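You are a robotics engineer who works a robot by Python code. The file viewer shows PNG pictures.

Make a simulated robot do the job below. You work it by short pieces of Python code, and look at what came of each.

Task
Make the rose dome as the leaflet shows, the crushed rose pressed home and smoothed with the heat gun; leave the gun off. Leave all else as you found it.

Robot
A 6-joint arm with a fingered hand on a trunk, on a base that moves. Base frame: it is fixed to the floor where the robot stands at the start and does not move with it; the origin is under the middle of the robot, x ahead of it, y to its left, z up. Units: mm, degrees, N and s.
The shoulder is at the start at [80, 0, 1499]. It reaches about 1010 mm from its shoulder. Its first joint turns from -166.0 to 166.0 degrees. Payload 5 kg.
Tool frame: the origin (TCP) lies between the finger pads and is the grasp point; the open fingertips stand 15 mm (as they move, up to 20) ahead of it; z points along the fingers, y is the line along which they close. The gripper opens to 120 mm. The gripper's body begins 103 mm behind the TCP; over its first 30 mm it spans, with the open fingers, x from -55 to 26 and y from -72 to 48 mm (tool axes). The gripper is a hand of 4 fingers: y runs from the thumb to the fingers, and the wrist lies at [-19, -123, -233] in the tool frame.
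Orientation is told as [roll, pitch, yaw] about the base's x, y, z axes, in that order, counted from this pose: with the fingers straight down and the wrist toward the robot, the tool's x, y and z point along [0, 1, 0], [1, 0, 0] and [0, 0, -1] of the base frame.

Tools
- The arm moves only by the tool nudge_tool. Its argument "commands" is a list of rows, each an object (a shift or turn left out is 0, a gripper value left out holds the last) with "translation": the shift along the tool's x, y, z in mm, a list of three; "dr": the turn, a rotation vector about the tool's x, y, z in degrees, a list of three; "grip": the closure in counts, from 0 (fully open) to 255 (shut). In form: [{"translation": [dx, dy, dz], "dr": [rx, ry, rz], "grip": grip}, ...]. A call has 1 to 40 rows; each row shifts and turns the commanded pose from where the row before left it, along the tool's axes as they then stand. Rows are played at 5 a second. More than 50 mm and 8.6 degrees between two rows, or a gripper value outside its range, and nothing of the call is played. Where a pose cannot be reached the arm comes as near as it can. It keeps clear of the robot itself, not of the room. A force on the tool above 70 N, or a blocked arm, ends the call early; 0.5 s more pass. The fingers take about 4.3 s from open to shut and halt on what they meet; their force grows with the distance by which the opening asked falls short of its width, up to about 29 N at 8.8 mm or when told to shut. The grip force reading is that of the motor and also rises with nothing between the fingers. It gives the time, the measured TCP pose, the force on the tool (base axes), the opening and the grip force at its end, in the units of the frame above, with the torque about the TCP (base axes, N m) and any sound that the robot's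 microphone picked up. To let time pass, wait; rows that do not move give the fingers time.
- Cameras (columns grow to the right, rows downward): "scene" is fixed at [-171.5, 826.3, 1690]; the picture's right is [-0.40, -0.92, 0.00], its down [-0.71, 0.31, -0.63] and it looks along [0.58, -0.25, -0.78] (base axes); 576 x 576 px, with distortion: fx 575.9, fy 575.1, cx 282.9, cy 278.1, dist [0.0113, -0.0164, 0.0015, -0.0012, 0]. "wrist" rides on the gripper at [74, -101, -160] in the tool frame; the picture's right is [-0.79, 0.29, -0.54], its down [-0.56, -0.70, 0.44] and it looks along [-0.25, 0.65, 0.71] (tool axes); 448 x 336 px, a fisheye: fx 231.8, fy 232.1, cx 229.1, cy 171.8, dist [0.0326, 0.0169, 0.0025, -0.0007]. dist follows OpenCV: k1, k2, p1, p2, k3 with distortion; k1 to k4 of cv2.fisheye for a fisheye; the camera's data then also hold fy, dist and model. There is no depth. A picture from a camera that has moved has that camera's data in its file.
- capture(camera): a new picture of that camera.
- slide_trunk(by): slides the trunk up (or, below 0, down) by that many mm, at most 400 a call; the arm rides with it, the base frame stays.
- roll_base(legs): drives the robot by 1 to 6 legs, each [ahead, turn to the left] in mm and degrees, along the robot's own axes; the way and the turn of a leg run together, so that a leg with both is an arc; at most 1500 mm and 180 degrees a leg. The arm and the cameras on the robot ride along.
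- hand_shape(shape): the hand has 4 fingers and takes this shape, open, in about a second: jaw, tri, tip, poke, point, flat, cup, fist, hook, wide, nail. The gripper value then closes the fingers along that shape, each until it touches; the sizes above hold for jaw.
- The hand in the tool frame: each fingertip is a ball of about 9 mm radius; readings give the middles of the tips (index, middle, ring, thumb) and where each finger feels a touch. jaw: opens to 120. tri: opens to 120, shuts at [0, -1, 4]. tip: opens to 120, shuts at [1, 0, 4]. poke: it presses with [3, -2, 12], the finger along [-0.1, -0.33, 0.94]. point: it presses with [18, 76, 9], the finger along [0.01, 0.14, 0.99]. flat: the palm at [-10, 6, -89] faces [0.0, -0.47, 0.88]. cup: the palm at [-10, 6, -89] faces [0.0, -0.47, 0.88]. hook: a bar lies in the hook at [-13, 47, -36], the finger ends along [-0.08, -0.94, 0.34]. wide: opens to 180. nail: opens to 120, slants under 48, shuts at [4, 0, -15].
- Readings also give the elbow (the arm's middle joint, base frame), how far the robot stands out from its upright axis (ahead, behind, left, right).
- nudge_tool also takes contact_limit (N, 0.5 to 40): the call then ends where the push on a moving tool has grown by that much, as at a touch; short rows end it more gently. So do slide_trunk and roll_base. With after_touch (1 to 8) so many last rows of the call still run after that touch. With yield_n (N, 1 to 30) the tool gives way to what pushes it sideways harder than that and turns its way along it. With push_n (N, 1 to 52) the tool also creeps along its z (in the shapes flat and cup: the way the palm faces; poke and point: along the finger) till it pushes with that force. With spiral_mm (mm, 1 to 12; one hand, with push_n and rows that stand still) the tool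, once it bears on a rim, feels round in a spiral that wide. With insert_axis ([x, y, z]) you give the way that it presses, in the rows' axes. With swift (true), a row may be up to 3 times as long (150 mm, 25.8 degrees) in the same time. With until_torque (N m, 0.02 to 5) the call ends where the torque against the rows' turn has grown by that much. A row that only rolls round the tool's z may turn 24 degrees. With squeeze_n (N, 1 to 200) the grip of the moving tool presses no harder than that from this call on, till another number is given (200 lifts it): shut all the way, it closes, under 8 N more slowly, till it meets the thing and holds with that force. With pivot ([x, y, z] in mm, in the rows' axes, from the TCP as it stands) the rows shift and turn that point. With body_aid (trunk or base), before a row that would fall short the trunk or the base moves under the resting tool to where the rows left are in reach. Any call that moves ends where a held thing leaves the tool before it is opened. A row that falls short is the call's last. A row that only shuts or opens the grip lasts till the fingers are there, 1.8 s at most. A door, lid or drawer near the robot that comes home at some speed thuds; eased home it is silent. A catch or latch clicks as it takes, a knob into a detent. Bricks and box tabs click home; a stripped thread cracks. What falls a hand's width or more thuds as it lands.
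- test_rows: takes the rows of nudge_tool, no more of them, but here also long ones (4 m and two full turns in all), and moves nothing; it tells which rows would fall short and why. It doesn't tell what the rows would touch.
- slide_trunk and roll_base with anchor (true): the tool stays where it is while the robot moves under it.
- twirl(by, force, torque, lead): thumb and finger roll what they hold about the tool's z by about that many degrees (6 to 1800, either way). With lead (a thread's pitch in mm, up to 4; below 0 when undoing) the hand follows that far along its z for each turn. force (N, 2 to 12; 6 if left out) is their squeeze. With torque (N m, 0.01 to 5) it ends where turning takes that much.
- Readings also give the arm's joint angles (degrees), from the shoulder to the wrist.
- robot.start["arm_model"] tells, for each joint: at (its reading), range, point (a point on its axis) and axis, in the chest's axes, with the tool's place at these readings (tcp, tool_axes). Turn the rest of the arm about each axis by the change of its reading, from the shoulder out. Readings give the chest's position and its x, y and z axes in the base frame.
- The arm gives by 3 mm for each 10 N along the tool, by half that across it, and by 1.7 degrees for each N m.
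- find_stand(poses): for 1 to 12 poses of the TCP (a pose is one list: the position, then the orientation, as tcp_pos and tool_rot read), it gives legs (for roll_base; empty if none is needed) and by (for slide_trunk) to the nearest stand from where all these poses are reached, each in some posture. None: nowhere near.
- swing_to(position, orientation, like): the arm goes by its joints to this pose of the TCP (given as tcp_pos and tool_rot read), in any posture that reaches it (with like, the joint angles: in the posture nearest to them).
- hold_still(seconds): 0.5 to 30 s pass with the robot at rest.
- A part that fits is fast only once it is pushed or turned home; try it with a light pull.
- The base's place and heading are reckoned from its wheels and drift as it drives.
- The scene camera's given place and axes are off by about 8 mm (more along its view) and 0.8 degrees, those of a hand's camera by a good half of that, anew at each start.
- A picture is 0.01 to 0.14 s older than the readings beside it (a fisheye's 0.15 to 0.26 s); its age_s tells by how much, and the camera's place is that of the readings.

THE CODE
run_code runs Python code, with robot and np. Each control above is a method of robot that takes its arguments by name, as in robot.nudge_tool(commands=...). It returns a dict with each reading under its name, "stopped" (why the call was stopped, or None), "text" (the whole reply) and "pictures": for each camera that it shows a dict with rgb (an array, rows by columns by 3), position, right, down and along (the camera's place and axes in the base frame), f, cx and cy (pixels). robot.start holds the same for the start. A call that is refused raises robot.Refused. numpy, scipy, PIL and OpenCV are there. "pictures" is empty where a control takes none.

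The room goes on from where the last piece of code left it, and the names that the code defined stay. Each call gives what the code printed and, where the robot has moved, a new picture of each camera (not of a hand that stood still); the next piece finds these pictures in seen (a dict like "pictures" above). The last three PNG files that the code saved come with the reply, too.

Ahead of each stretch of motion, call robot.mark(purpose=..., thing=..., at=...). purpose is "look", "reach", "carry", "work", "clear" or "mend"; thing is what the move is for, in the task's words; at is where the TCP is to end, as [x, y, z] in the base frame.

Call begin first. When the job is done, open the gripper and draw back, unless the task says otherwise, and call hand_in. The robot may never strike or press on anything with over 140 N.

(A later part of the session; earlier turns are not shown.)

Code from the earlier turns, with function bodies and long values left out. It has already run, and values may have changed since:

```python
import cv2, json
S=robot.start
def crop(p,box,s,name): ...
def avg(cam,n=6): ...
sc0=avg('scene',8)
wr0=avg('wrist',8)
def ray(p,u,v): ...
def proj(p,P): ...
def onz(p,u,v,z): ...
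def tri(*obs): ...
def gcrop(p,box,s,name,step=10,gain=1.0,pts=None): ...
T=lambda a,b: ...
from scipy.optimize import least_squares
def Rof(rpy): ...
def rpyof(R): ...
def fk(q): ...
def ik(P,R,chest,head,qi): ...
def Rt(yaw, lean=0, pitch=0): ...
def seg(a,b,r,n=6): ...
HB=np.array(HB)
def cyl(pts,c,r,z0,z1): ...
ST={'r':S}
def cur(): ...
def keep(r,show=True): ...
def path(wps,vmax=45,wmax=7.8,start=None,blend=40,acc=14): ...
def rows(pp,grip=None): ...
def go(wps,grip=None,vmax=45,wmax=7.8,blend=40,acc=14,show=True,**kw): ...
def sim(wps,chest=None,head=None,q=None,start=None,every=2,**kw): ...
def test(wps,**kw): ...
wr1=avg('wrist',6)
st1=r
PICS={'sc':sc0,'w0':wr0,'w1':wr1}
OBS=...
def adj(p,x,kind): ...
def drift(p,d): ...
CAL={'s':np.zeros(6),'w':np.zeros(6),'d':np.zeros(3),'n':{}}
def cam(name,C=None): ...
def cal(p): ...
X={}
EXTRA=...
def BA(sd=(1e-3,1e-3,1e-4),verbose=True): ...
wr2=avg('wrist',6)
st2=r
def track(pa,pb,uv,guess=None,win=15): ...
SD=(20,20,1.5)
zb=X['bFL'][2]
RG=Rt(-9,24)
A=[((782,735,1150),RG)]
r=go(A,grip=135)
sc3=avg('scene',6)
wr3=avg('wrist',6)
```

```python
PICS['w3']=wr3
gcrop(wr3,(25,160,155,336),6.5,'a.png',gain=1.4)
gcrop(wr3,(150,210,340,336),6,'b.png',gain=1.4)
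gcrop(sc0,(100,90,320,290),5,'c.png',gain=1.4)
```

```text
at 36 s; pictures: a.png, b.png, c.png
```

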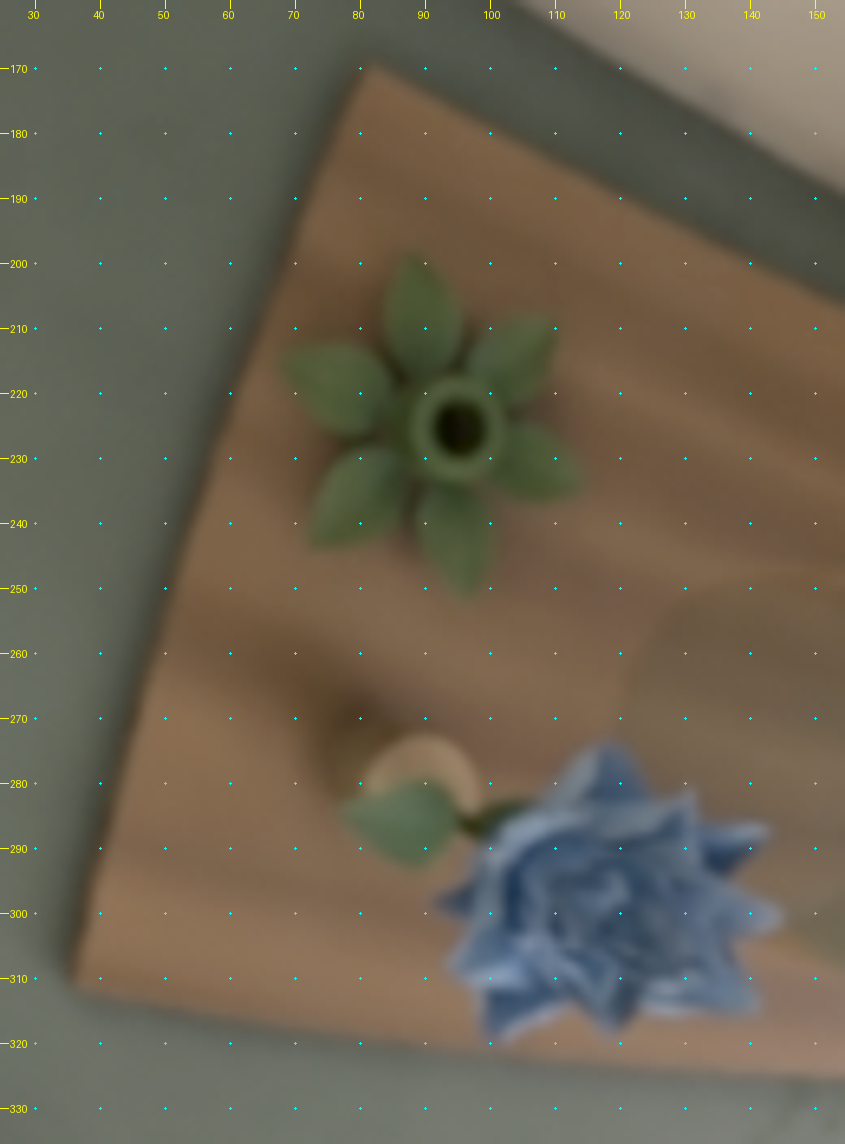

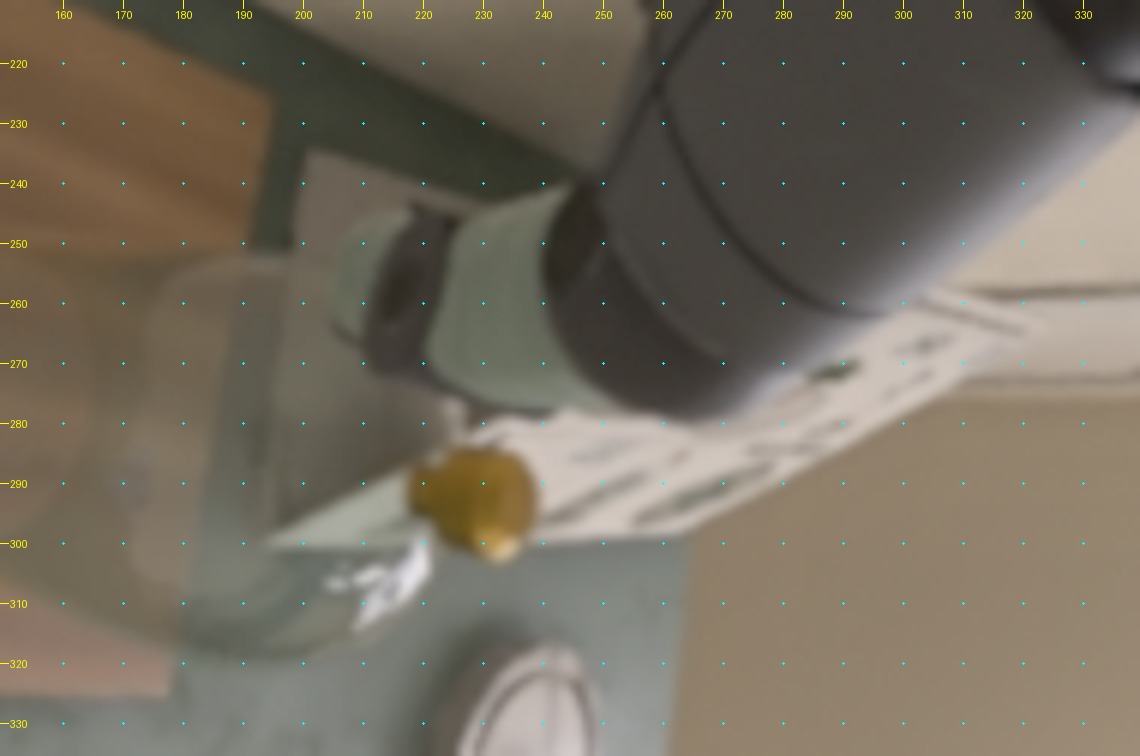

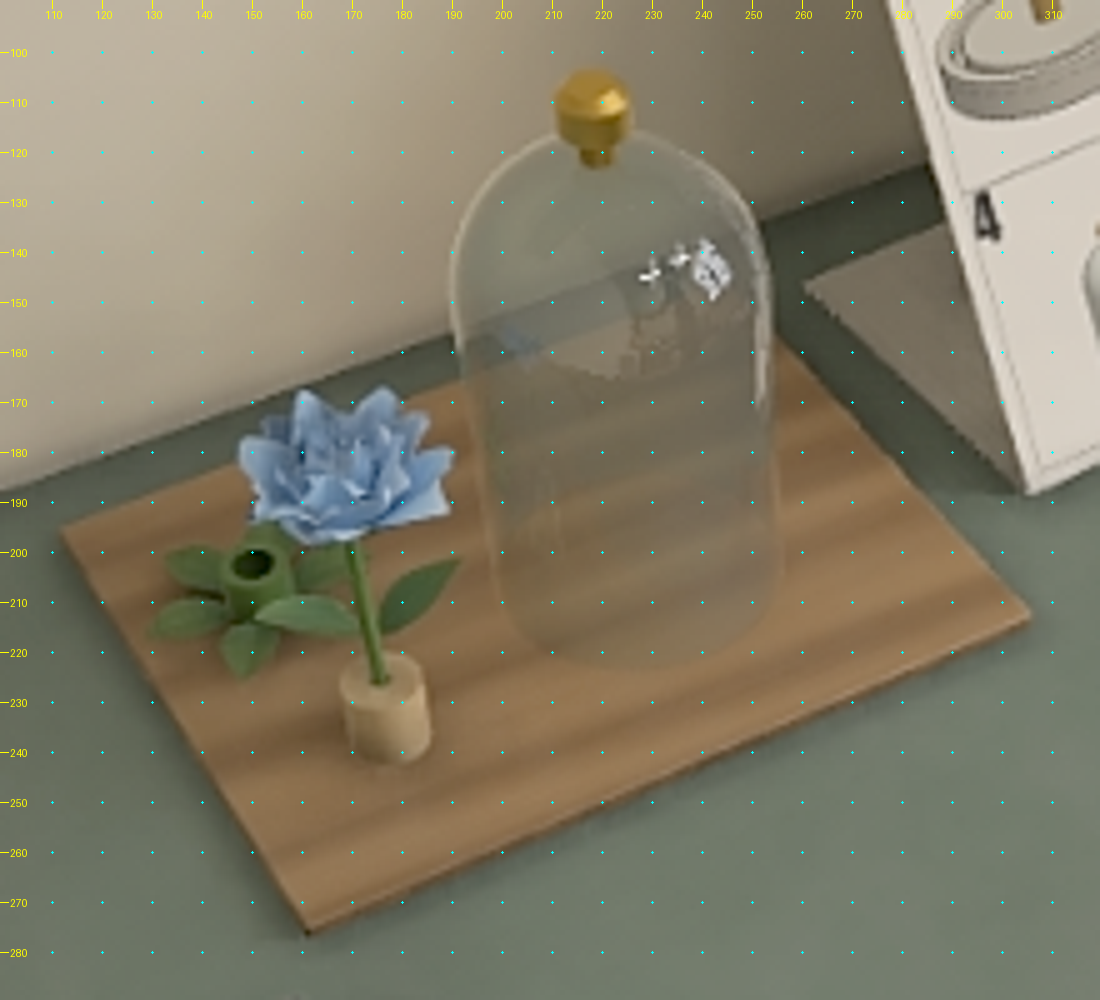

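```python
def add(c,**kw):
    for n,uv in kw.items(): OBS.setdefault(n,{})[c]=uv
add('w3',bBL=(81.2,168.2),bFL=(35.8,312),bFR=(177.3,325.5),ring=(95.2,225.4),knob=(229.7,293,1),lBL=(193,300.3,1),lfoot=(200.6,234),hold=(89.5,281,1))
add('sc',lfoot=(260,146.8),bFL=(161,275.5),bBL=(111.5,195.5),bFR=(305.7,211.8))
st3=ST['r']
def toolpt(st,p): return np.array(st['tcp_pos'])+Rof(st['tool_rot'])@np.array(p)
BA(SD)
tips=[toolpt(st3,st3['fingertips'][i]) for i in (0,3)]
def ball(p,c,r=9,n=24):
    d=c-p['position'];d/=np.linalg.norm(d);a=np.cross(d,[0,0.1,1]);a/=np.linalg.norm(a);b=np.cross(d,a)
    t=np.linspace(0,2*np.pi,n,endpoint=False);return c+r*(np.outer(np.cos(t),a)+np.outer(np.sin(t),b))
def circ(c,r,n=36):
    t=np.linspace(0,2*np.pi,n,endpoint=False);return np.array(c)+r*np.stack([np.cos(t),np.sin(t),0*t],1)
c=cal(wr3);gcrop(wr3,(190,160,290,290),7,'a.png',gain=1.4,pts=proj(c,np.vstack([ball(c,t) for t in tips])))
c=cal(sc3);gcrop(sc3,(70,20,140,100),11,'b.png',gain=1.4,pts=proj(c,np.vstack([ball(c,t) for t in tips])))
```

```text
sc {}
w0 {'bFL': [-0.6, 0.1]}
w1 {}
w2 {}
w3 {'knob': [0.8, -0.1]}
s [  3.97   4.5  -20.03   0.68  -0.22   0.59] 
w [ 1.04  0.73 -3.15 -0.21 -0.44  0.13] [3.59 3.41 4.32 0.16 0.22 0.19] 
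d [-15.73  -4.9    0.45]
bFL [589.1 757.  802.7] [4.  4.  4.3]
bBL [871.7 796.4 802.6] [4.1 4.3 4.3]
bFR [638.  409.1 802.8] [4.1 4.4 4.3]
tFL [ 297.5 1020.2  797.9] [4.8 4.4 4.7]
lBL [715.4 373.4 799. ] [4.4 4.6 4.9]
lTL [ 862.3  399.6 1063.7] [6.8 4.7 5.6]
lTR [ 941.3  -13.5 1059.6] [9.1 7.6 6.9]
lBR [792.3 -38.5 799. ] [5.3 6.5 4.9]
lrose [816.4  35.7 851.2] [6.  7.  5.9]
knob [ 735.7  558.  1046.7] [3.9 4.  4.4]
tube [620.5 119.5 843.8] [4.8 6.  5.3]
ring [782.4 723.4 828.8] [3.9 4.1 4.5]
hold [682.1 694.  836.5] [4.1 4.  4.6]
swI [509.8 794.2 844.9] [4.4 4.  5.1]
swO [512.  782.2 842.7] [4.4 4.  5.1]
logo [497.1 867.7 840.4] [4.4 4.  4.8]
lfoot [906.4 411.7 796.9] [4.5 5.  5.3]
at 36 s; pictures: a.png, b.png
```

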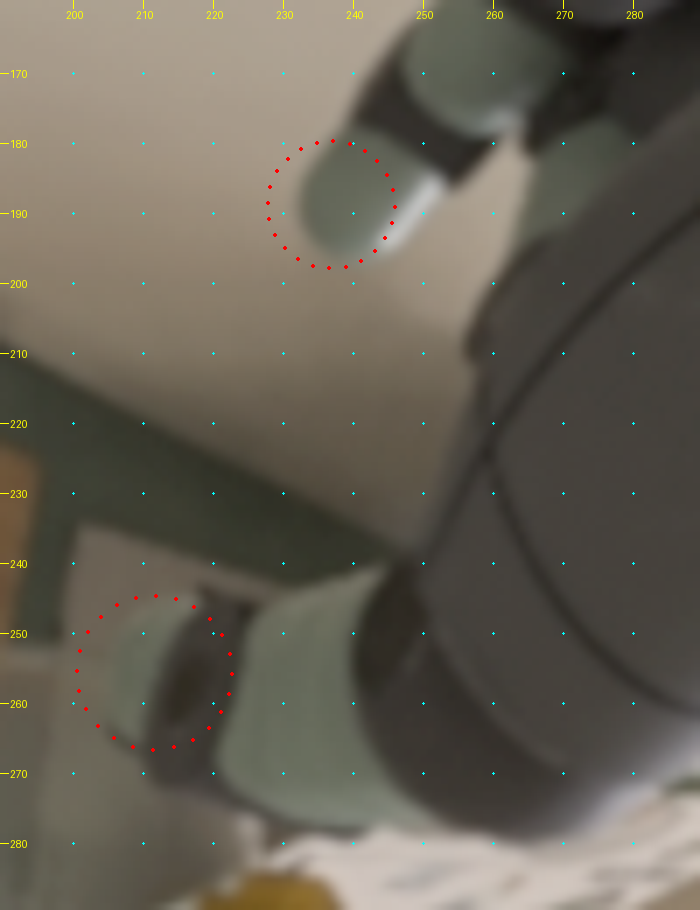

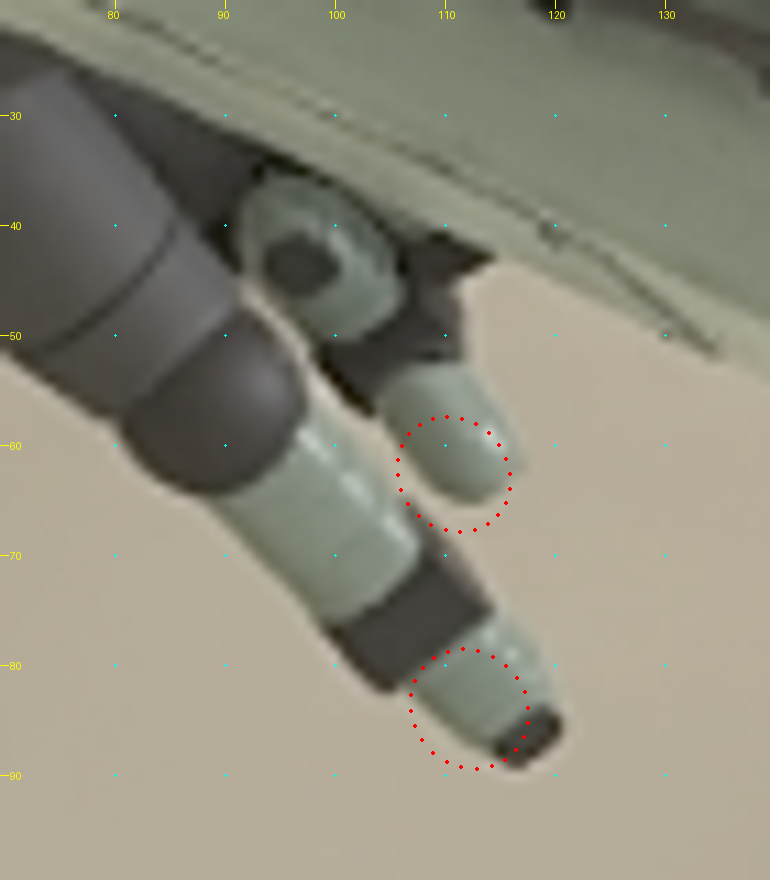

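```python
KN=[('w3',tips[0],(241,187.7),1),('w3',tips[1],(215.3,255.5),1.5),('sc',tips[0],(111.3,59.8),1),('sc',tips[1],(114.3,82.3),1)]
def known(XX,C):
    C2=dict(C);C2['n']={}
    return np.concatenate([(proj(cam(c,C2),P)[0]-uv)/s for c,P,uv,s in KN])
EXTRA.append(known)
BA(SD)
print('bloom',tri((cam('sc'),169,181),(cam('w3'),118,299),(cam('w1'),209,121)))
print('petal',tri((cam('sc'),189.5,179.5),(cam('w3'),145,300.5),(cam('w1'),222,142)),tri((cam('sc'),160,167),(cam('w3'),118,273),(cam('w1'),217,107)))
W=HB[:,:3]@RG.T+np.array([782,723,824])
print((cyl(W,(682,694),42,935,970)-HB[:,3]).min())
```

```text
sc {}
w0 {'bFL': [-0.6, 0.2]}
w1 {}
w2 {}
w3 {'knob': [0.7, -0.2]}
s [  1.96   5.84 -20.23   0.55  -0.2    0.57] 
w [-2.27  0.94 -3.82 -0.26 -0.54  0.14] [1.09 1.01 2.27 0.14 0.2  0.17] 
d [-15.57  -4.83   0.45]
bFL [587.1 759.8 800. ] [1.9 1.8 2. ]
bBL [869.5 799.2 799.9] [2.3 2.  2. ]
bFR [635.8 412.1 800.1] [2.3 2.4 2. ]
tFL [ 295.7 1023.2  795.7] [3.  2.4 2.9]
lBL [713.2 376.4 796.1] [2.9 2.6 2.8]
lTL [ 860.8  402.4 1060.5] [5.9 3.  3.7]
lTR [ 939.9  -10.8 1055.9] [8.4 6.7 5.1]
lBR [789.8 -35.2 796.1] [3.9 5.1 2.8]
lrose [814.   38.9 848.3] [4.8 5.5 4.2]
knob [ 734.   560.8 1044. ] [2.2 1.7 2. ]
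tube [618.1 122.6 841.2] [3.4 4.4 3.6]
ring [780.4 726.2 825.9] [2.1 1.8 2.3]
hold [680.1 696.7 833.7] [2.4 1.7 2.6]
swI [507.7 796.9 842.8] [2.5 1.7 3.7]
swO [509.9 785.  840.5] [2.6 1.7 3.8]
logo [494.9 870.5 838.4] [2.4 1.8 3.4]
lfoot [904.1 414.6 793.7] [3.1 3.1 3.4]
bloom (array([676.6, 694.3, 956.5]), [3.0, 4.3, 1.9])
petal (array([683.7, 646.7, 942.6]), [3.4, 3.7, 1.0]) (array([713.9, 703.6, 962. ]), [7.2, 11.3, 4.2])
14.504086730488915
at 36 s; pictures: none, as the robot has not moved
```

```python
r=keep(robot.slide_trunk(by=-200)); st4=r
sc4=avg('scene',6); wr4=avg('wrist',6);PICS['w4']=wr4
gcrop(wr4,(0,100,300,336),3.8,'a.png',step=10,gain=1.3,pts=proj(cal(wr4),list(X.values())))
gcrop(sc4,(50,50,300,280),4,'b.png',step=20,gain=1.4)
```

```text
time_s: 39.4 | tcp_pos: [780.0, 733.8, 952.1] | tool_rot: [-23.9, -0.1, -9.1] | force: [-1.0, 0.2, -0.2] | wrist_torque: [-0.01, 0.0, 0.04] | finger_gap: 57.0 | grip_force: 0.1 | shape: tip | fingertips: [[-0.4, 36.5, 4.5], [-12.6, -3.4, -55.1], [-32.8, -8.3, -65.6], [1.0, -37.7, 3.0]] | joint angles: [-36.0, 60.6, 0.0, 42.5, -42.4, -92.8, 37.4] | robot x, y, heading: [66.5, 341.6, 6.4] | chest position: [66.2, 338.7, 1298.8] | stopped: None
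at 39 s; pictures: scene, wrist, a.png, b.png
```

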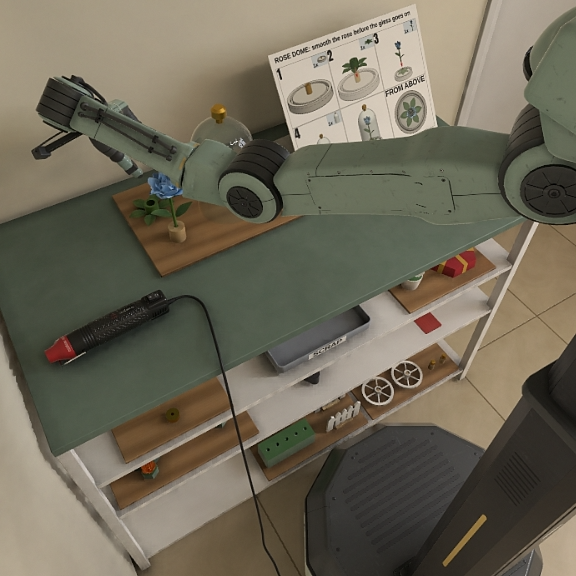

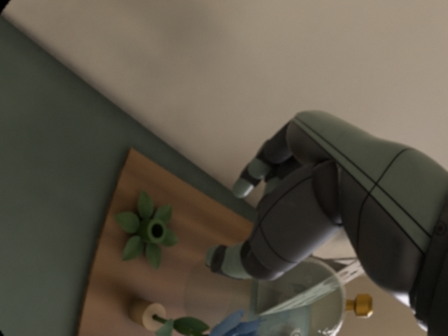

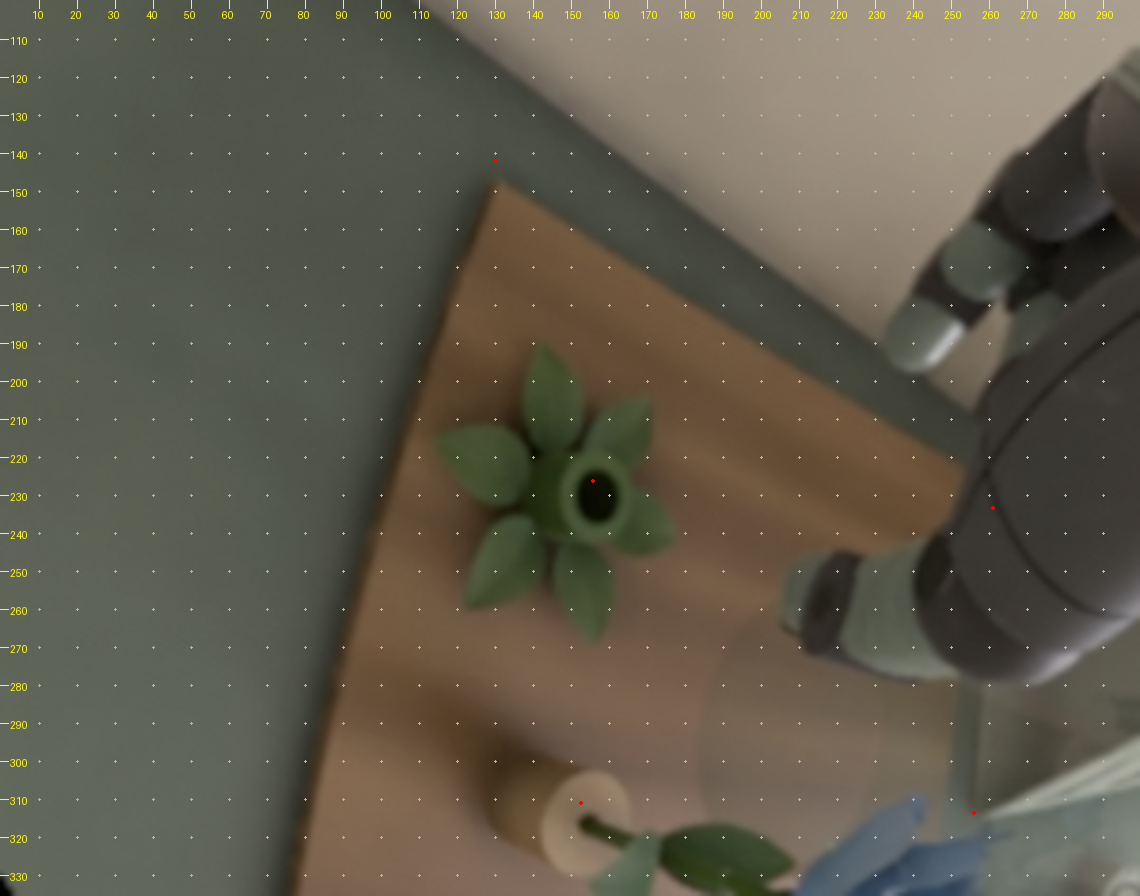

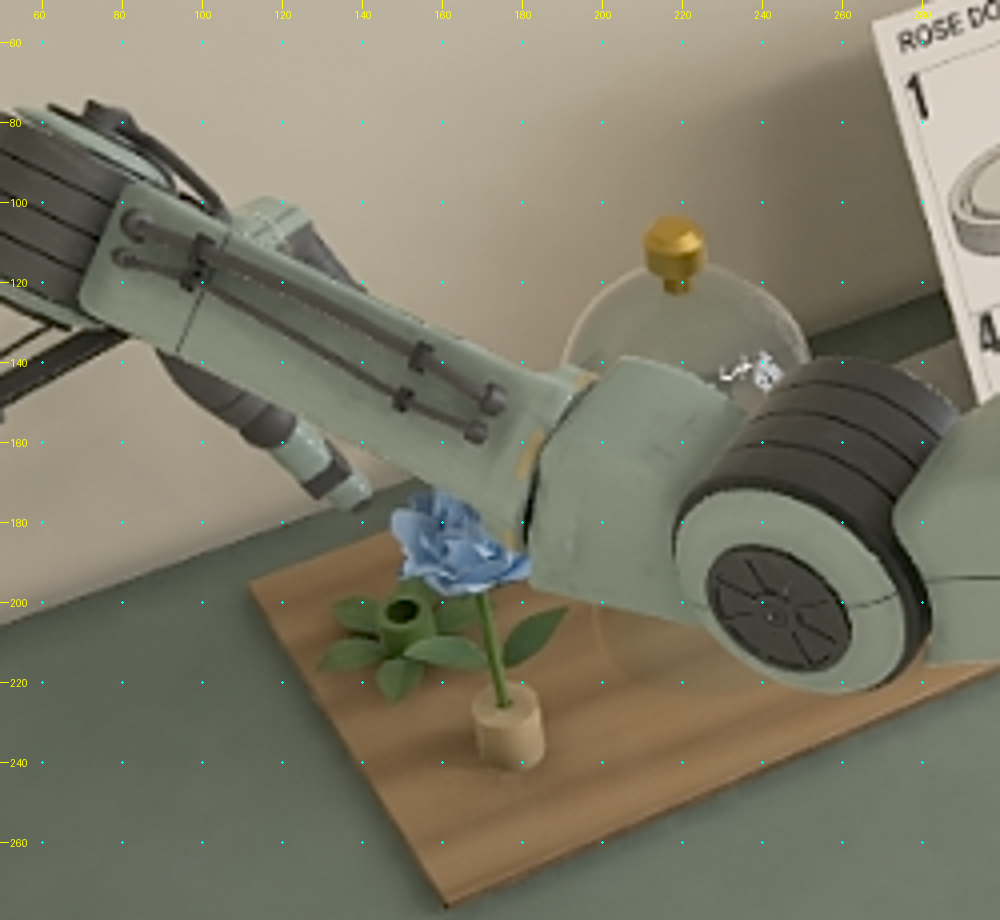

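```python
add('w4',bBL=(130.8,146.7),ring=(156.9,230),hold=(154.3,316.3),lBL=(256,316.5,1),knob=(363.5,305.5,1.2))
BA(SD)
print({k:v.round(2) for k,v in CAL['n'].items()})
for nm,st in (('w1',st1),('w2',st2),('w3',st3),('w4',st4)):
    p=PICS[nm];R=Rof(st['tool_rot']);print(nm,(R.T@(p['position']-st['tcp_pos'])).round(1),(R.T@p['along']).round(4),(R.T@p['right']).round(4))
gcrop(wr4,(230,230,400,336),6,'a.png',step=10,gain=1.3,pts=proj(cam('w4'),list(X.values())))
```

```text
sc {}
w0 {}
w1 {}
w2 {}
w3 {'bBL': [-0.3, 0.8], 'lBL': [-0.7, 0.0], 'knob': [0.6, 0.3], 'hold': [-0.0, 1.0]}
w4 {'knob': [0.1, -0.6]}
s [ -0.02   5.21 -22.02   0.54  -0.07   0.4 ] 
w [-2.77  0.12 -6.16 -0.37 -0.44 -0.06] [1.02 1.01 2.24 0.14 0.18 0.16] 
d [-16.26  -4.32   0.35]
bFL [583.7 759.4 803.4] [1.8 1.7 1.8]
bBL [863.7 798.1 803.4] [2.1 1.8 1.9]
bFR [632.2 412.1 803.6] [2.3 2.3 1.9]
tFL [ 293.4 1022.3  798.1] [3.  2.4 3. ]
lBL [708.6 377.  800.4] [2.5 2.5 2.4]
lTL [ 856.9  403.4 1063.5] [5.9 2.9 3.5]
lTR [ 935.    -8.6 1060.4] [8.3 6.6 4.8]
lBR [786.6 -34.9 800.4] [3.8 4.7 2.4]
lrose [811.1  39.  851.9] [4.8 5.5 4. ]
knob [ 730.6  561.5 1046.6] [1.9 1.6 1.7]
tube [615.6 122.7 844.9] [3.3 4.4 3.4]
ring [776.3 725.7 829. ] [1.7 1.7 1.9]
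hold [674.9 696.7 838.9] [1.7 1.6 1.7]
swI [505.3 796.6 845. ] [2.5 1.7 3.7]
swO [507.5 784.7 842.7] [2.5 1.7 3.8]
logo [492.7 870.  840.2] [2.4 1.8 3.4]
lfoot [899.5 414.7 797.4] [3.1 2.9 3.2]
{'w0': array([ 0.03, -0.07, -0.03,  0.07,  0.03,  0.05]), 'w1': array([-0.04,  0.07,  0.04, -0.03, -0.01, -0.07]), 'w2': array([ 0.16,  0.03,  0.01, -0.06,  0.11,  0.1 ]), 'w3': array([-0.1 ,  0.39, -0.11, -0.16, -0.13, -0.13]), 'w4': array([-0.08, -0.48,  0.03,  0.2 , -0.02,  0.04])}
w1 [  75.7 -101.4 -160. ] [-0.2536  0.6541  0.7126] [-0.7889  0.2865 -0.5437]
w2 [  73.5 -100.8 -159.9] [-0.2515  0.6546  0.713 ] [-0.79    0.2868 -0.5419]
w3 [  72.5  -99.8 -161.8] [-0.2527  0.6511  0.7156] [-0.791   0.2869 -0.5405]
w4 [  75.6  -99.  -159.9] [-0.2531  0.6519  0.7148] [-0.789   0.2884 -0.5425]
at 39 s; pictures: a.png
```

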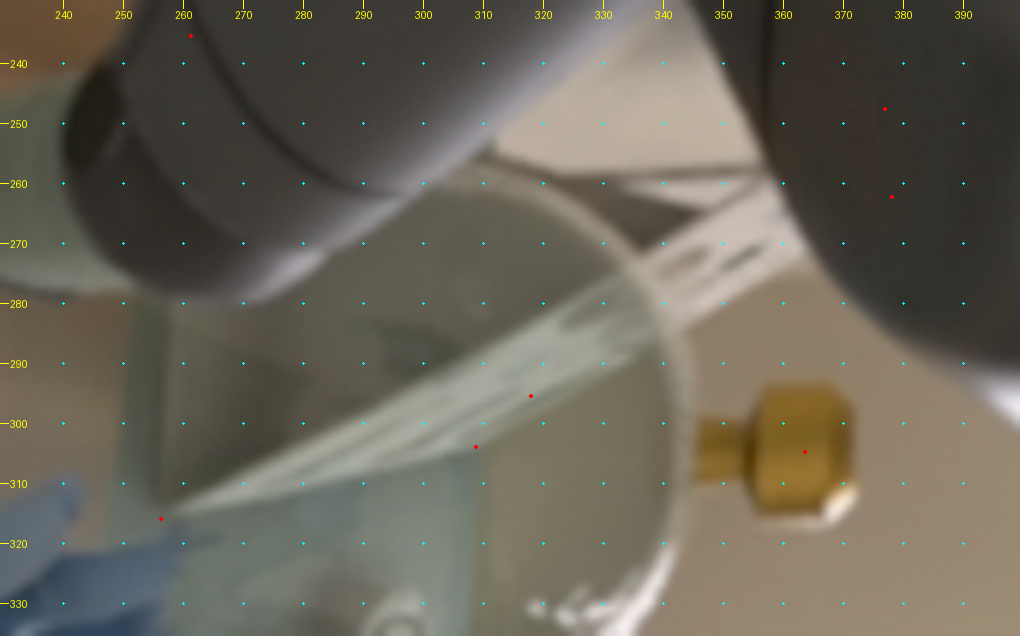

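```python
CT=np.array([74,-101,-160.]);CR=np.stack([[-0.7897,0.2872,-0.5422],[-0.559,-0.701,0.443],[-0.2526,0.653,0.714]],1);U,_,Vt=np.linalg.svd(CR);CR=U@Vt
def fuse(p,st):
    R=Rof(st['tool_rot']);q=dict(p);q['position']=(p['position']+np.array(st['tcp_pos'])+R@CT)/2
    M=np.stack([p['right'],p['down'],p['along']],1)+R@CR;U,_,Vt=np.linalg.svd(M);q['right'],q['down'],q['along']=(U@Vt).T
    return q
for nm,st in (('w0',S),('w1',st1),('w2',st2),('w3',st3),('w4',st4)): PICS[nm]=fuse(PICS[nm],st)
STS={};SCS={}
def snap(nm,n=5):
    STS[nm]=ST['r'];PICS[nm]=fuse(avg('wrist',n),ST['r']);SCS[nm]=avg('scene',n);return PICS[nm],SCS[nm]
def toolpose(nm):
    # tool pose as the fitted camera tells it
    q=adj(PICS[nm],CAL['n'].get(nm,np.zeros(6)),0);R=np.stack([q['right'],q['down'],q['along']],1)@CR.T
    return q['position']-R@CT,R
def tcam():
    p=dict(wr0);p['position']=CT;p['right'],p['down'],p['along']=CR.T;return adj(p,CAL['w'],0)
r=keep(robot.slide_trunk(by=-85,contact_limit=6))
w,s=snap('w5')
gcrop(w,(100,110,300,336),4.6,'a.png',step=10,gain=1.4,pts=proj(cal(w),list(X.values())))
gcrop(s,(50,80,300,280),4,'b.png',step=20,gain=1.4)
```

```text
time_s: 45.2 | tcp_pos: [780.8, 734.1, 867.3] | tool_rot: [-23.9, -0.1, -9.1] | force: [0.3, -0.3, 0.5] | wrist_torque: [0.04, 0.02, 0.01] | finger_gap: 57.0 | grip_force: 0.1 | shape: tip | fingertips: [[-0.4, 36.5, 4.5], [-12.6, -3.4, -55.1], [-32.8, -8.3, -65.6], [1.0, -37.7, 3.0]] | joint angles: [-36.0, 60.6, 0.0, 42.2, -42.4, -92.6, 37.5] | robot x, y, heading: [66.5, 341.6, 6.4] | chest position: [66.1, 339.5, 1215.6] | stopped: None
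at 45 s; pictures: scene, wrist, a.png, b.png
```

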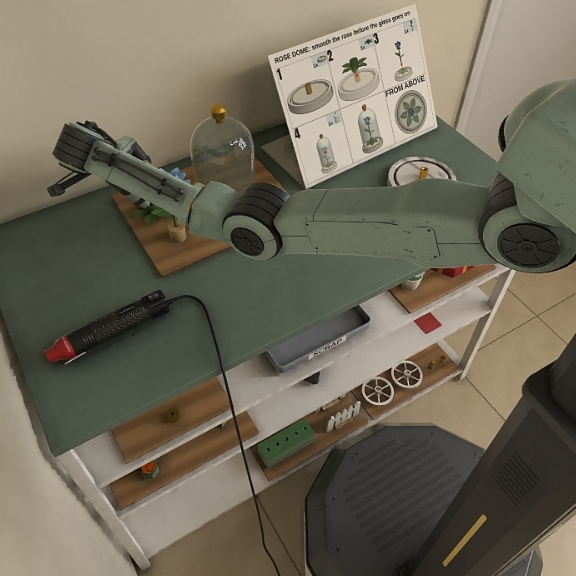

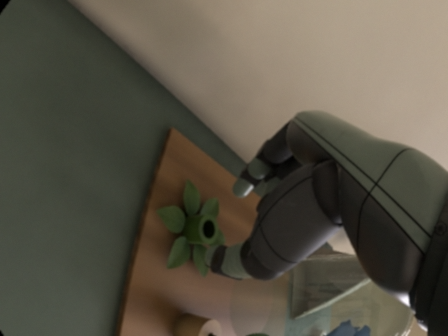

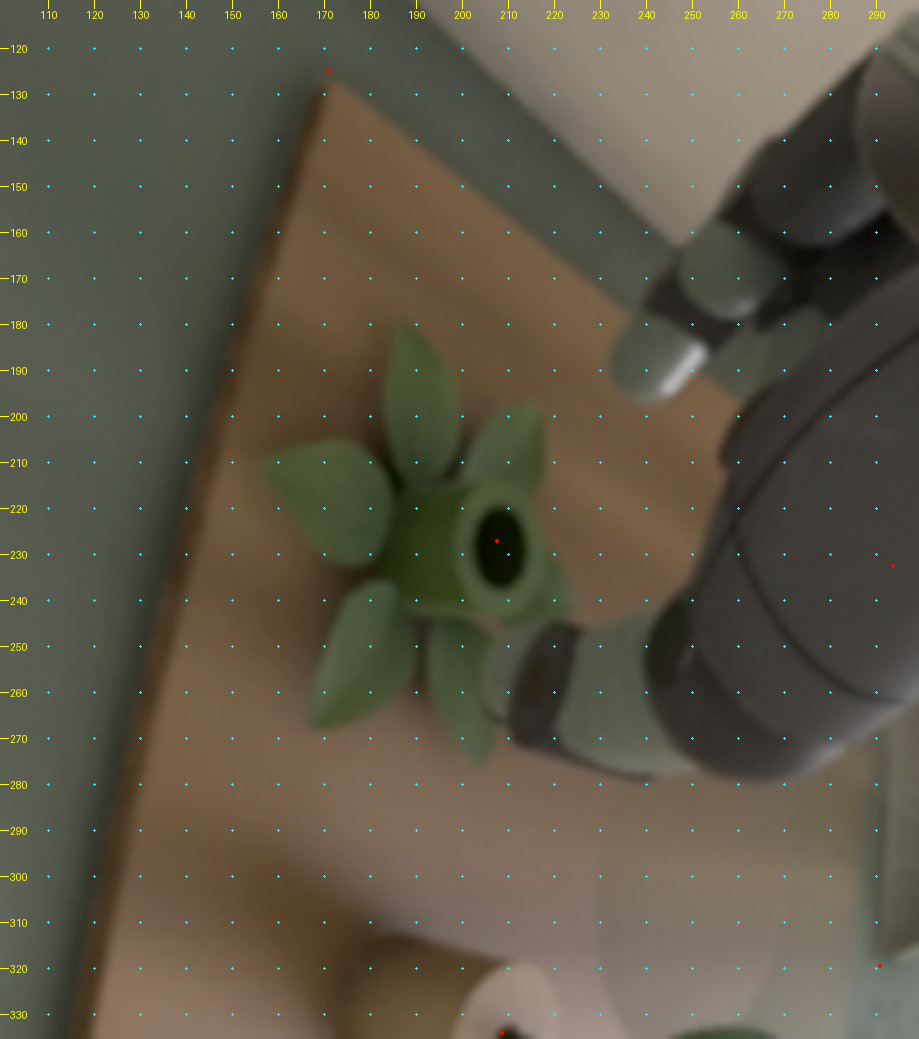

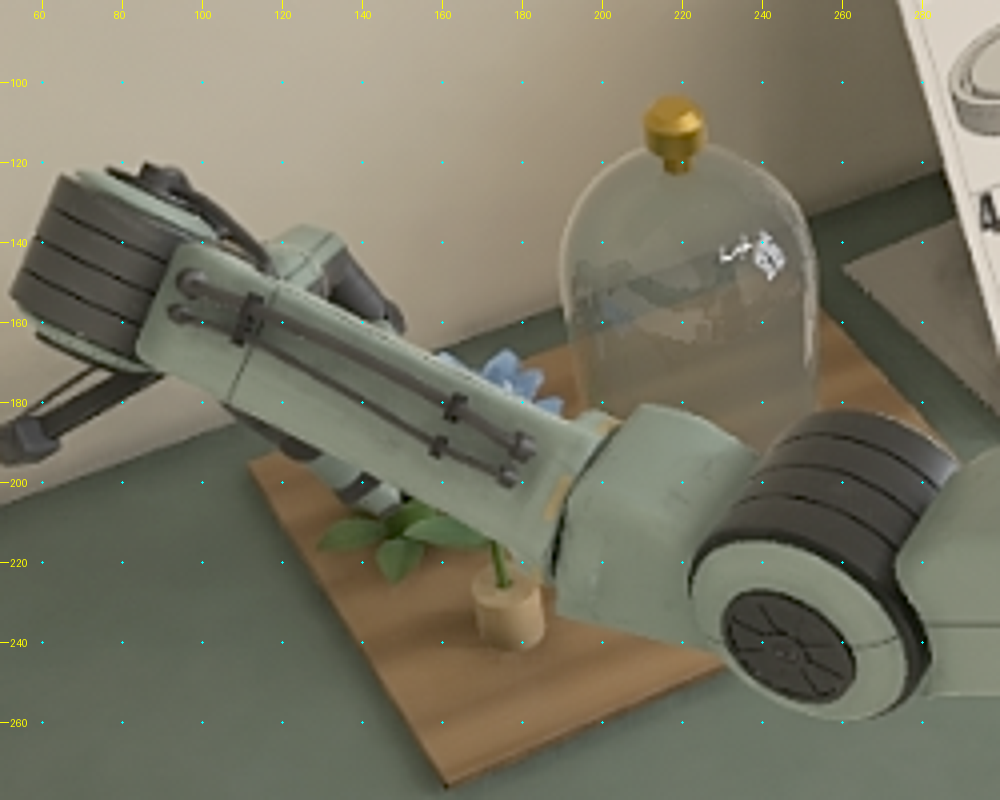

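```python
add('w5',bBL=(171.5,126.3),ring=(208.3,228.5),hold=(210,335.5,1),lBL=(291,319,1.5),lf1=(187.3,178,1),lf2=(155.5,209.3,1),lf3=(166.3,268.5,1),lf4=(204.5,276.5,1))
add('w4',lf1=(142,189,1),lf2=(113.5,215,1),lf3=(122,260.5,1),lf4=(156.5,269.5,1))
add('w3',lf1=(87.5,197.8,1),lf2=(67,215,1),lf3=(72,244.3,1),lf4=(96.8,252.3,1))
BA(SD)
print(toolpose('w5')[0],cur()[0])
c=X['ring']
gcrop(w,(150,170,240,280),9,'a.png',step=10,gain=1.6,pts=proj(cam('w5'),np.vstack([circ(c,8.25),circ(c,13),circ(c-[0,0,26],13),circ(c-[0,0,20],13)])))
```

```text
sc {}
w0 {}
w1 {}
w2 {}
w3 {'bBL': [-0.2, 0.8], 'lBL': [-0.7, -0.1], 'knob': [0.8, 0.5], 'hold': [-0.0, 1.2]}
w4 {'lBL': [0.3, -0.7], 'knob': [-0.1, -0.8]}
w5 {'lBL': [-0.1, 0.7]}
s [ -0.76   5.78 -21.26   0.63   0.02   0.35] 
w [-2.23  0.12 -6.46 -0.33 -0.35 -0.11] [0.95 1.   2.2  0.14 0.16 0.15] 
d [-16.6   -3.58   0.35]
bFL [583.4 758.5 804.8] [1.7 1.7 1.7]
bBL [862.8 797.2 804.7] [1.8 1.7 1.7]
bFR [632.1 411.4 805. ] [2.2 2.3 1.7]
tFL [ 293.4 1021.2  798.7] [2.9 2.3 3. ]
lBL [708.6 376.4 801.9] [2.3 2.4 2.1]
lTL [ 856.1  403.4 1065.1] [5.9 2.9 3.4]
lTR [ 934.3   -8.4 1062.8] [8.2 6.5 4.5]
lBR [787.2 -36.1 801.9] [3.7 4.5 2.2]
lrose [811.3  38.3 853.7] [4.8 5.4 3.9]
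knob [ 729.9  561.4 1047.8] [1.8 1.6 1.6]
tube [615.6 122.3 846.7] [3.3 4.3 3.3]
ring [775.3 725.1 830.8] [1.5 1.6 1.6]
hold [674.2 696.1 840.6] [1.5 1.6 1.5]
swI [505.3 795.9 845.6] [2.4 1.6 3.7]
swO [507.6 784.  843.3] [2.5 1.6 3.8]
logo [492.7 869.2 840.8] [2.3 1.8 3.4]
lfoot [899.  414.2 799.1] [3.  2.9 3.1]
lf1 [818.1 758.4 813.9] [2.7 3.  4.3]
lf2 [769.2 778.8 812.2] [2.3 3.  5. ]
lf3 [724.9 745.  811.5] [1.7 3.4 4.7]
lf4 [732.3 692.7 813.3] [1.7 3.7 4.1]
[781.22969216 734.85509383 866.73835077] [780.8 734.1 867.3]
at 45 s; pictures: a.png
```

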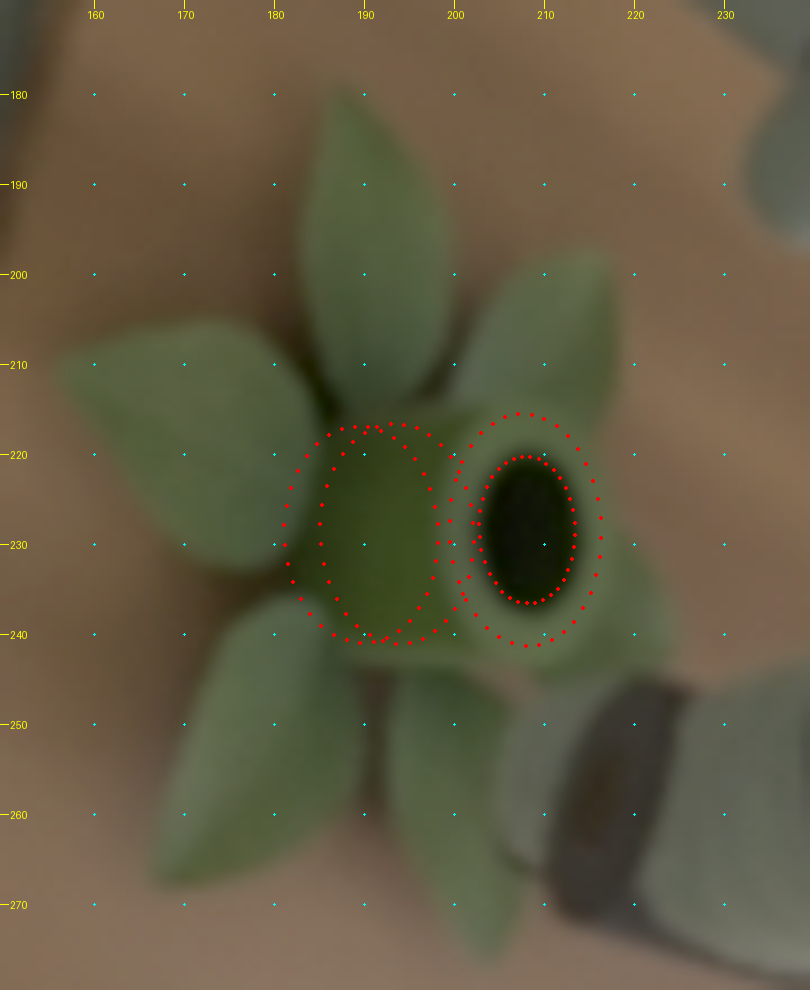

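```python
Pf,Rf=toolpose('w5')
tgt=np.array([*X['ring'][:2],823.5])-Rf@[0.3,-0.5,3.8]
d=tgt-Pf;print(d)
P,R=cur()
r=go([(P+[d[0],d[1],-18],R),(P+d,R)],grip=155,vmax=8,acc=4,blend=10,contact_limit=5)
w,s=snap('w6')
c=X['ring']
gcrop(w,(170,150,290,290),7,'a.png',step=10,gain=1.6,pts=np.vstack([proj(cal(w),np.vstack([circ(c,9.3),circ(c,14.7)])),proj(tcam(),[[.3,-.5,3.8]])]))
```

```text
[ -5.23264719  -8.61378145 -39.64169634]
time_s: 47.6 | tcp_pos: [776.4, 725.8, 831.8] | tool_rot: [-23.9, -0.1, -9.1] | force: [1.2, 0.4, 0.2] | wrist_torque: [0.0, -0.03, 0.01] | finger_gap: 45.7 | grip_force: 0.1 | shape: tip | fingertips: [[-0.4, 33.7, 5.0], [-12.6, -3.4, -55.1], [-33.3, -8.8, -65.6], [-0.9, -34.1, 4.3]] | touch: [[3.8, 36.0, 16.0], -, -, -] | joint angles: [-35.7, 57.1, 0.0, 43.7, -42.4, -90.9, 38.8] | joints allow a turn about the tool's z of: [10.0, -90.0] | robot x, y, heading: [66.5, 341.6, 6.4] | chest position: [65.8, 339.3, 1215.6] | stopped in row 7: the force on the tool changed by as much as was asked; the commanded pose now lies on the row's line, as far along as the tool got | stopped: stopped in row 7: the force on the tool changed by as much as was asked; the commanded pose now lies on the row's line, as far along as the tool got
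at 48 s; pictures: scene, wrist, a.png
```

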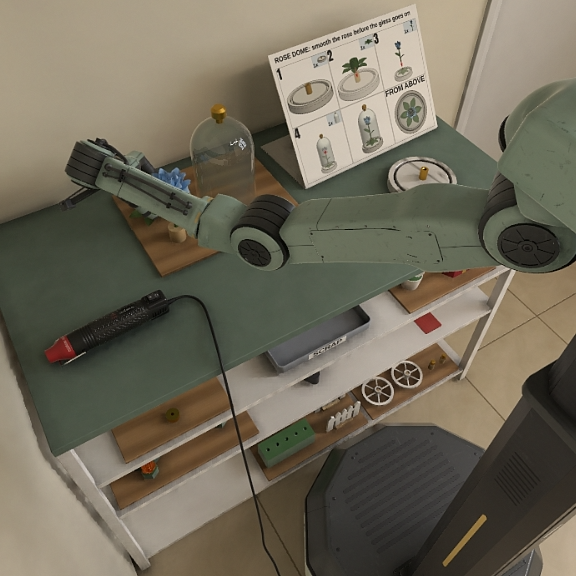

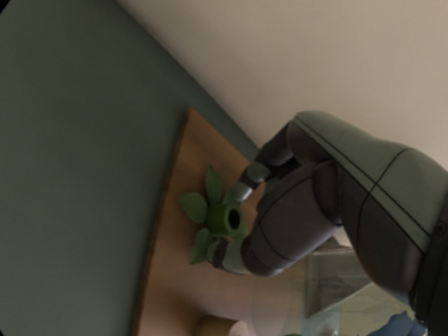

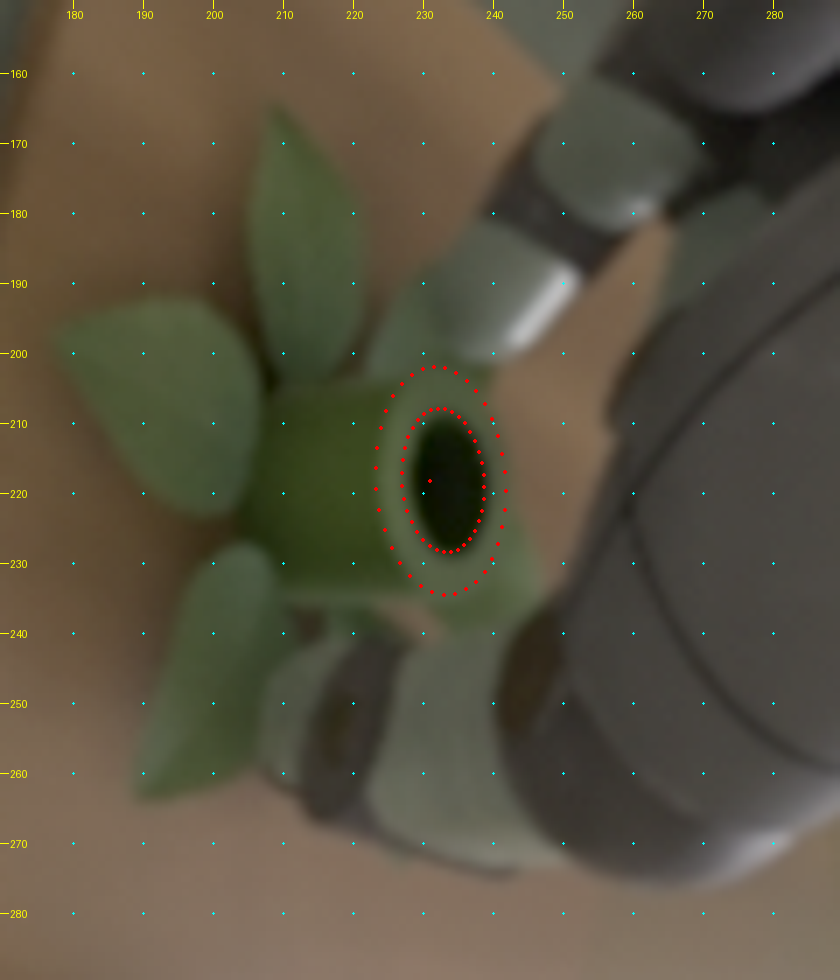

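```python
r=keep(robot.nudge_tool(commands=[{'grip':255}],squeeze_n=8))
w,s=snap('w7')
gcrop(w,(170,150,290,290),7,'a.png',step=10,gain=1.6,pts=np.vstack([proj(cal(w),np.vstack([circ(c,9.3),circ(c,14.7)])),proj(tcam(),[[.3,-.5,3.8]])]))
```

```text
time_s: 49.3 | tcp_pos: [776.4, 725.8, 831.4] | tool_rot: [-23.9, -0.1, -9.1] | force: [0.0, 0.7, 0.1] | mean force: [-0.05, -0.07, 0.68] | wrist_torque: [0.01, 0.01, 0.0] | finger_gap: 23.5 | grip_force: 3.4 | shape: tip | fingertips: [[1.2, 17.8, 4.6], [-10.5, -3.2, -61.3], [-32.5, -7.9, -69.8], [0.3, -24.6, 3.0]] | touch: [[2.1, 11.2, 5.3], -, -, [-0.9, -16.6, 3.0]] | joint angles: [-35.7, 57.1, 0.0, 43.7, -42.3, -90.9, 38.8] | joints allow a turn about the tool's z of: [10.0, -90.0] | robot x, y, heading: [66.5, 341.6, 6.4] | chest position: [66.0, 339.4, 1215.6] | stopped: None
at 49 s; pictures: scene, wrist, a.png
```

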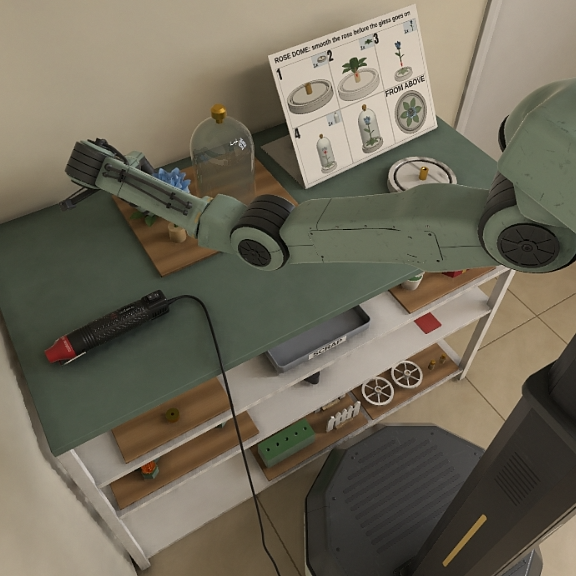

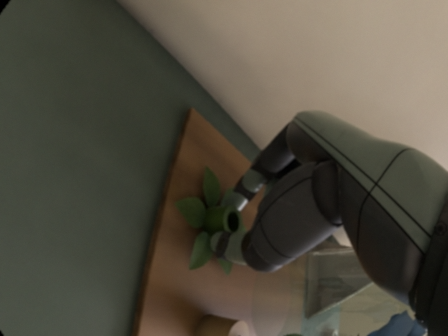

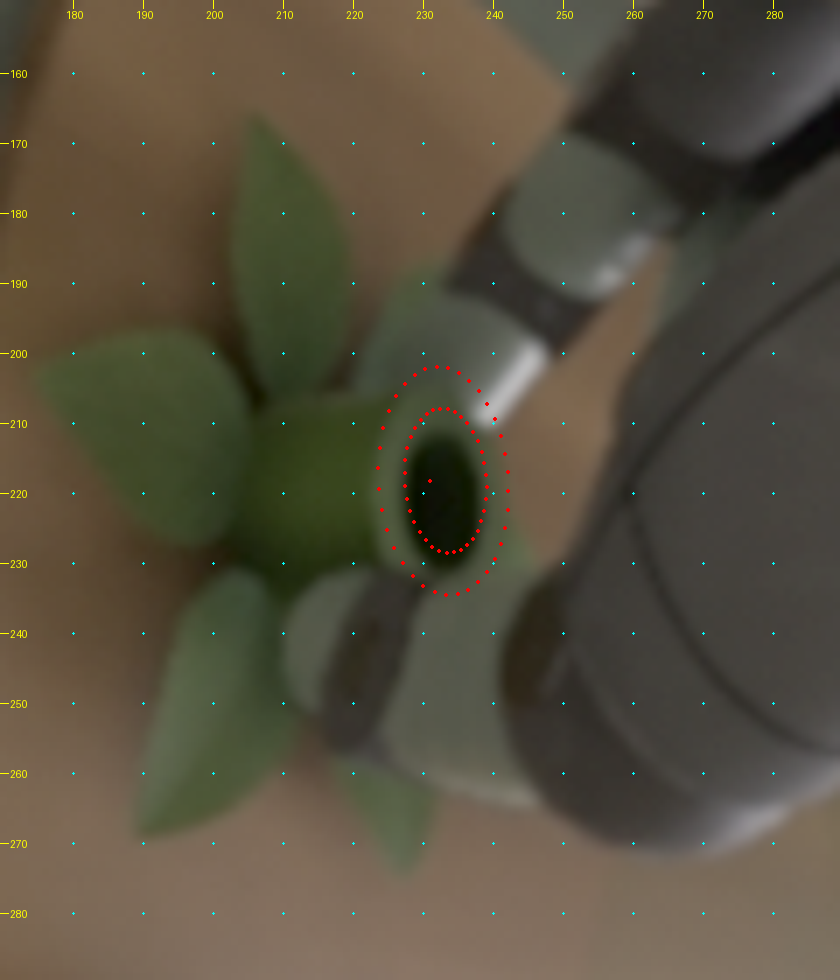

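```python
robot.mark(purpose="carry",thing="leaf ring",at=[616,122,850])
P,R=cur()
r=go([(P+[0,0,12],R),(P+[8,18,45],R)],vmax=14,acc=4,blend=10)
w,s=snap('w8')
gcrop(w,(170,150,290,290),7,'a.png',step=10,gain=1.6)
```

```text
time_s: 51.2 | tcp_pos: [783.2, 744.4, 877.5] | tool_rot: [-23.9, -0.1, -9.1] | force: [0.2, 0.2, 0.2] | wrist_torque: [0.03, 0.03, 0.01] | finger_gap: 24.2 | grip_force: 3.9 | shape: tip | fingertips: [[1.3, 18.1, 4.1], [-10.8, -3.8, -63.9], [-32.8, -6.8, -74.6], [0.3, -24.6, 3.0]] | touch: [[2.3, 11.2, 5.2], -, -, [-0.3, -17.3, 3.7]] | joint angles: [-36.4, 63.4, 0.0, 38.1, -42.5, -91.9, 38.7] | joints allow a turn about the tool's z of: [10.0, -80.0] | robot x, y, heading: [66.5, 341.6, 6.4] | chest position: [66.1, 339.5, 1215.6] | stopped: None
at 51 s; pictures: scene, wrist, a.png
```

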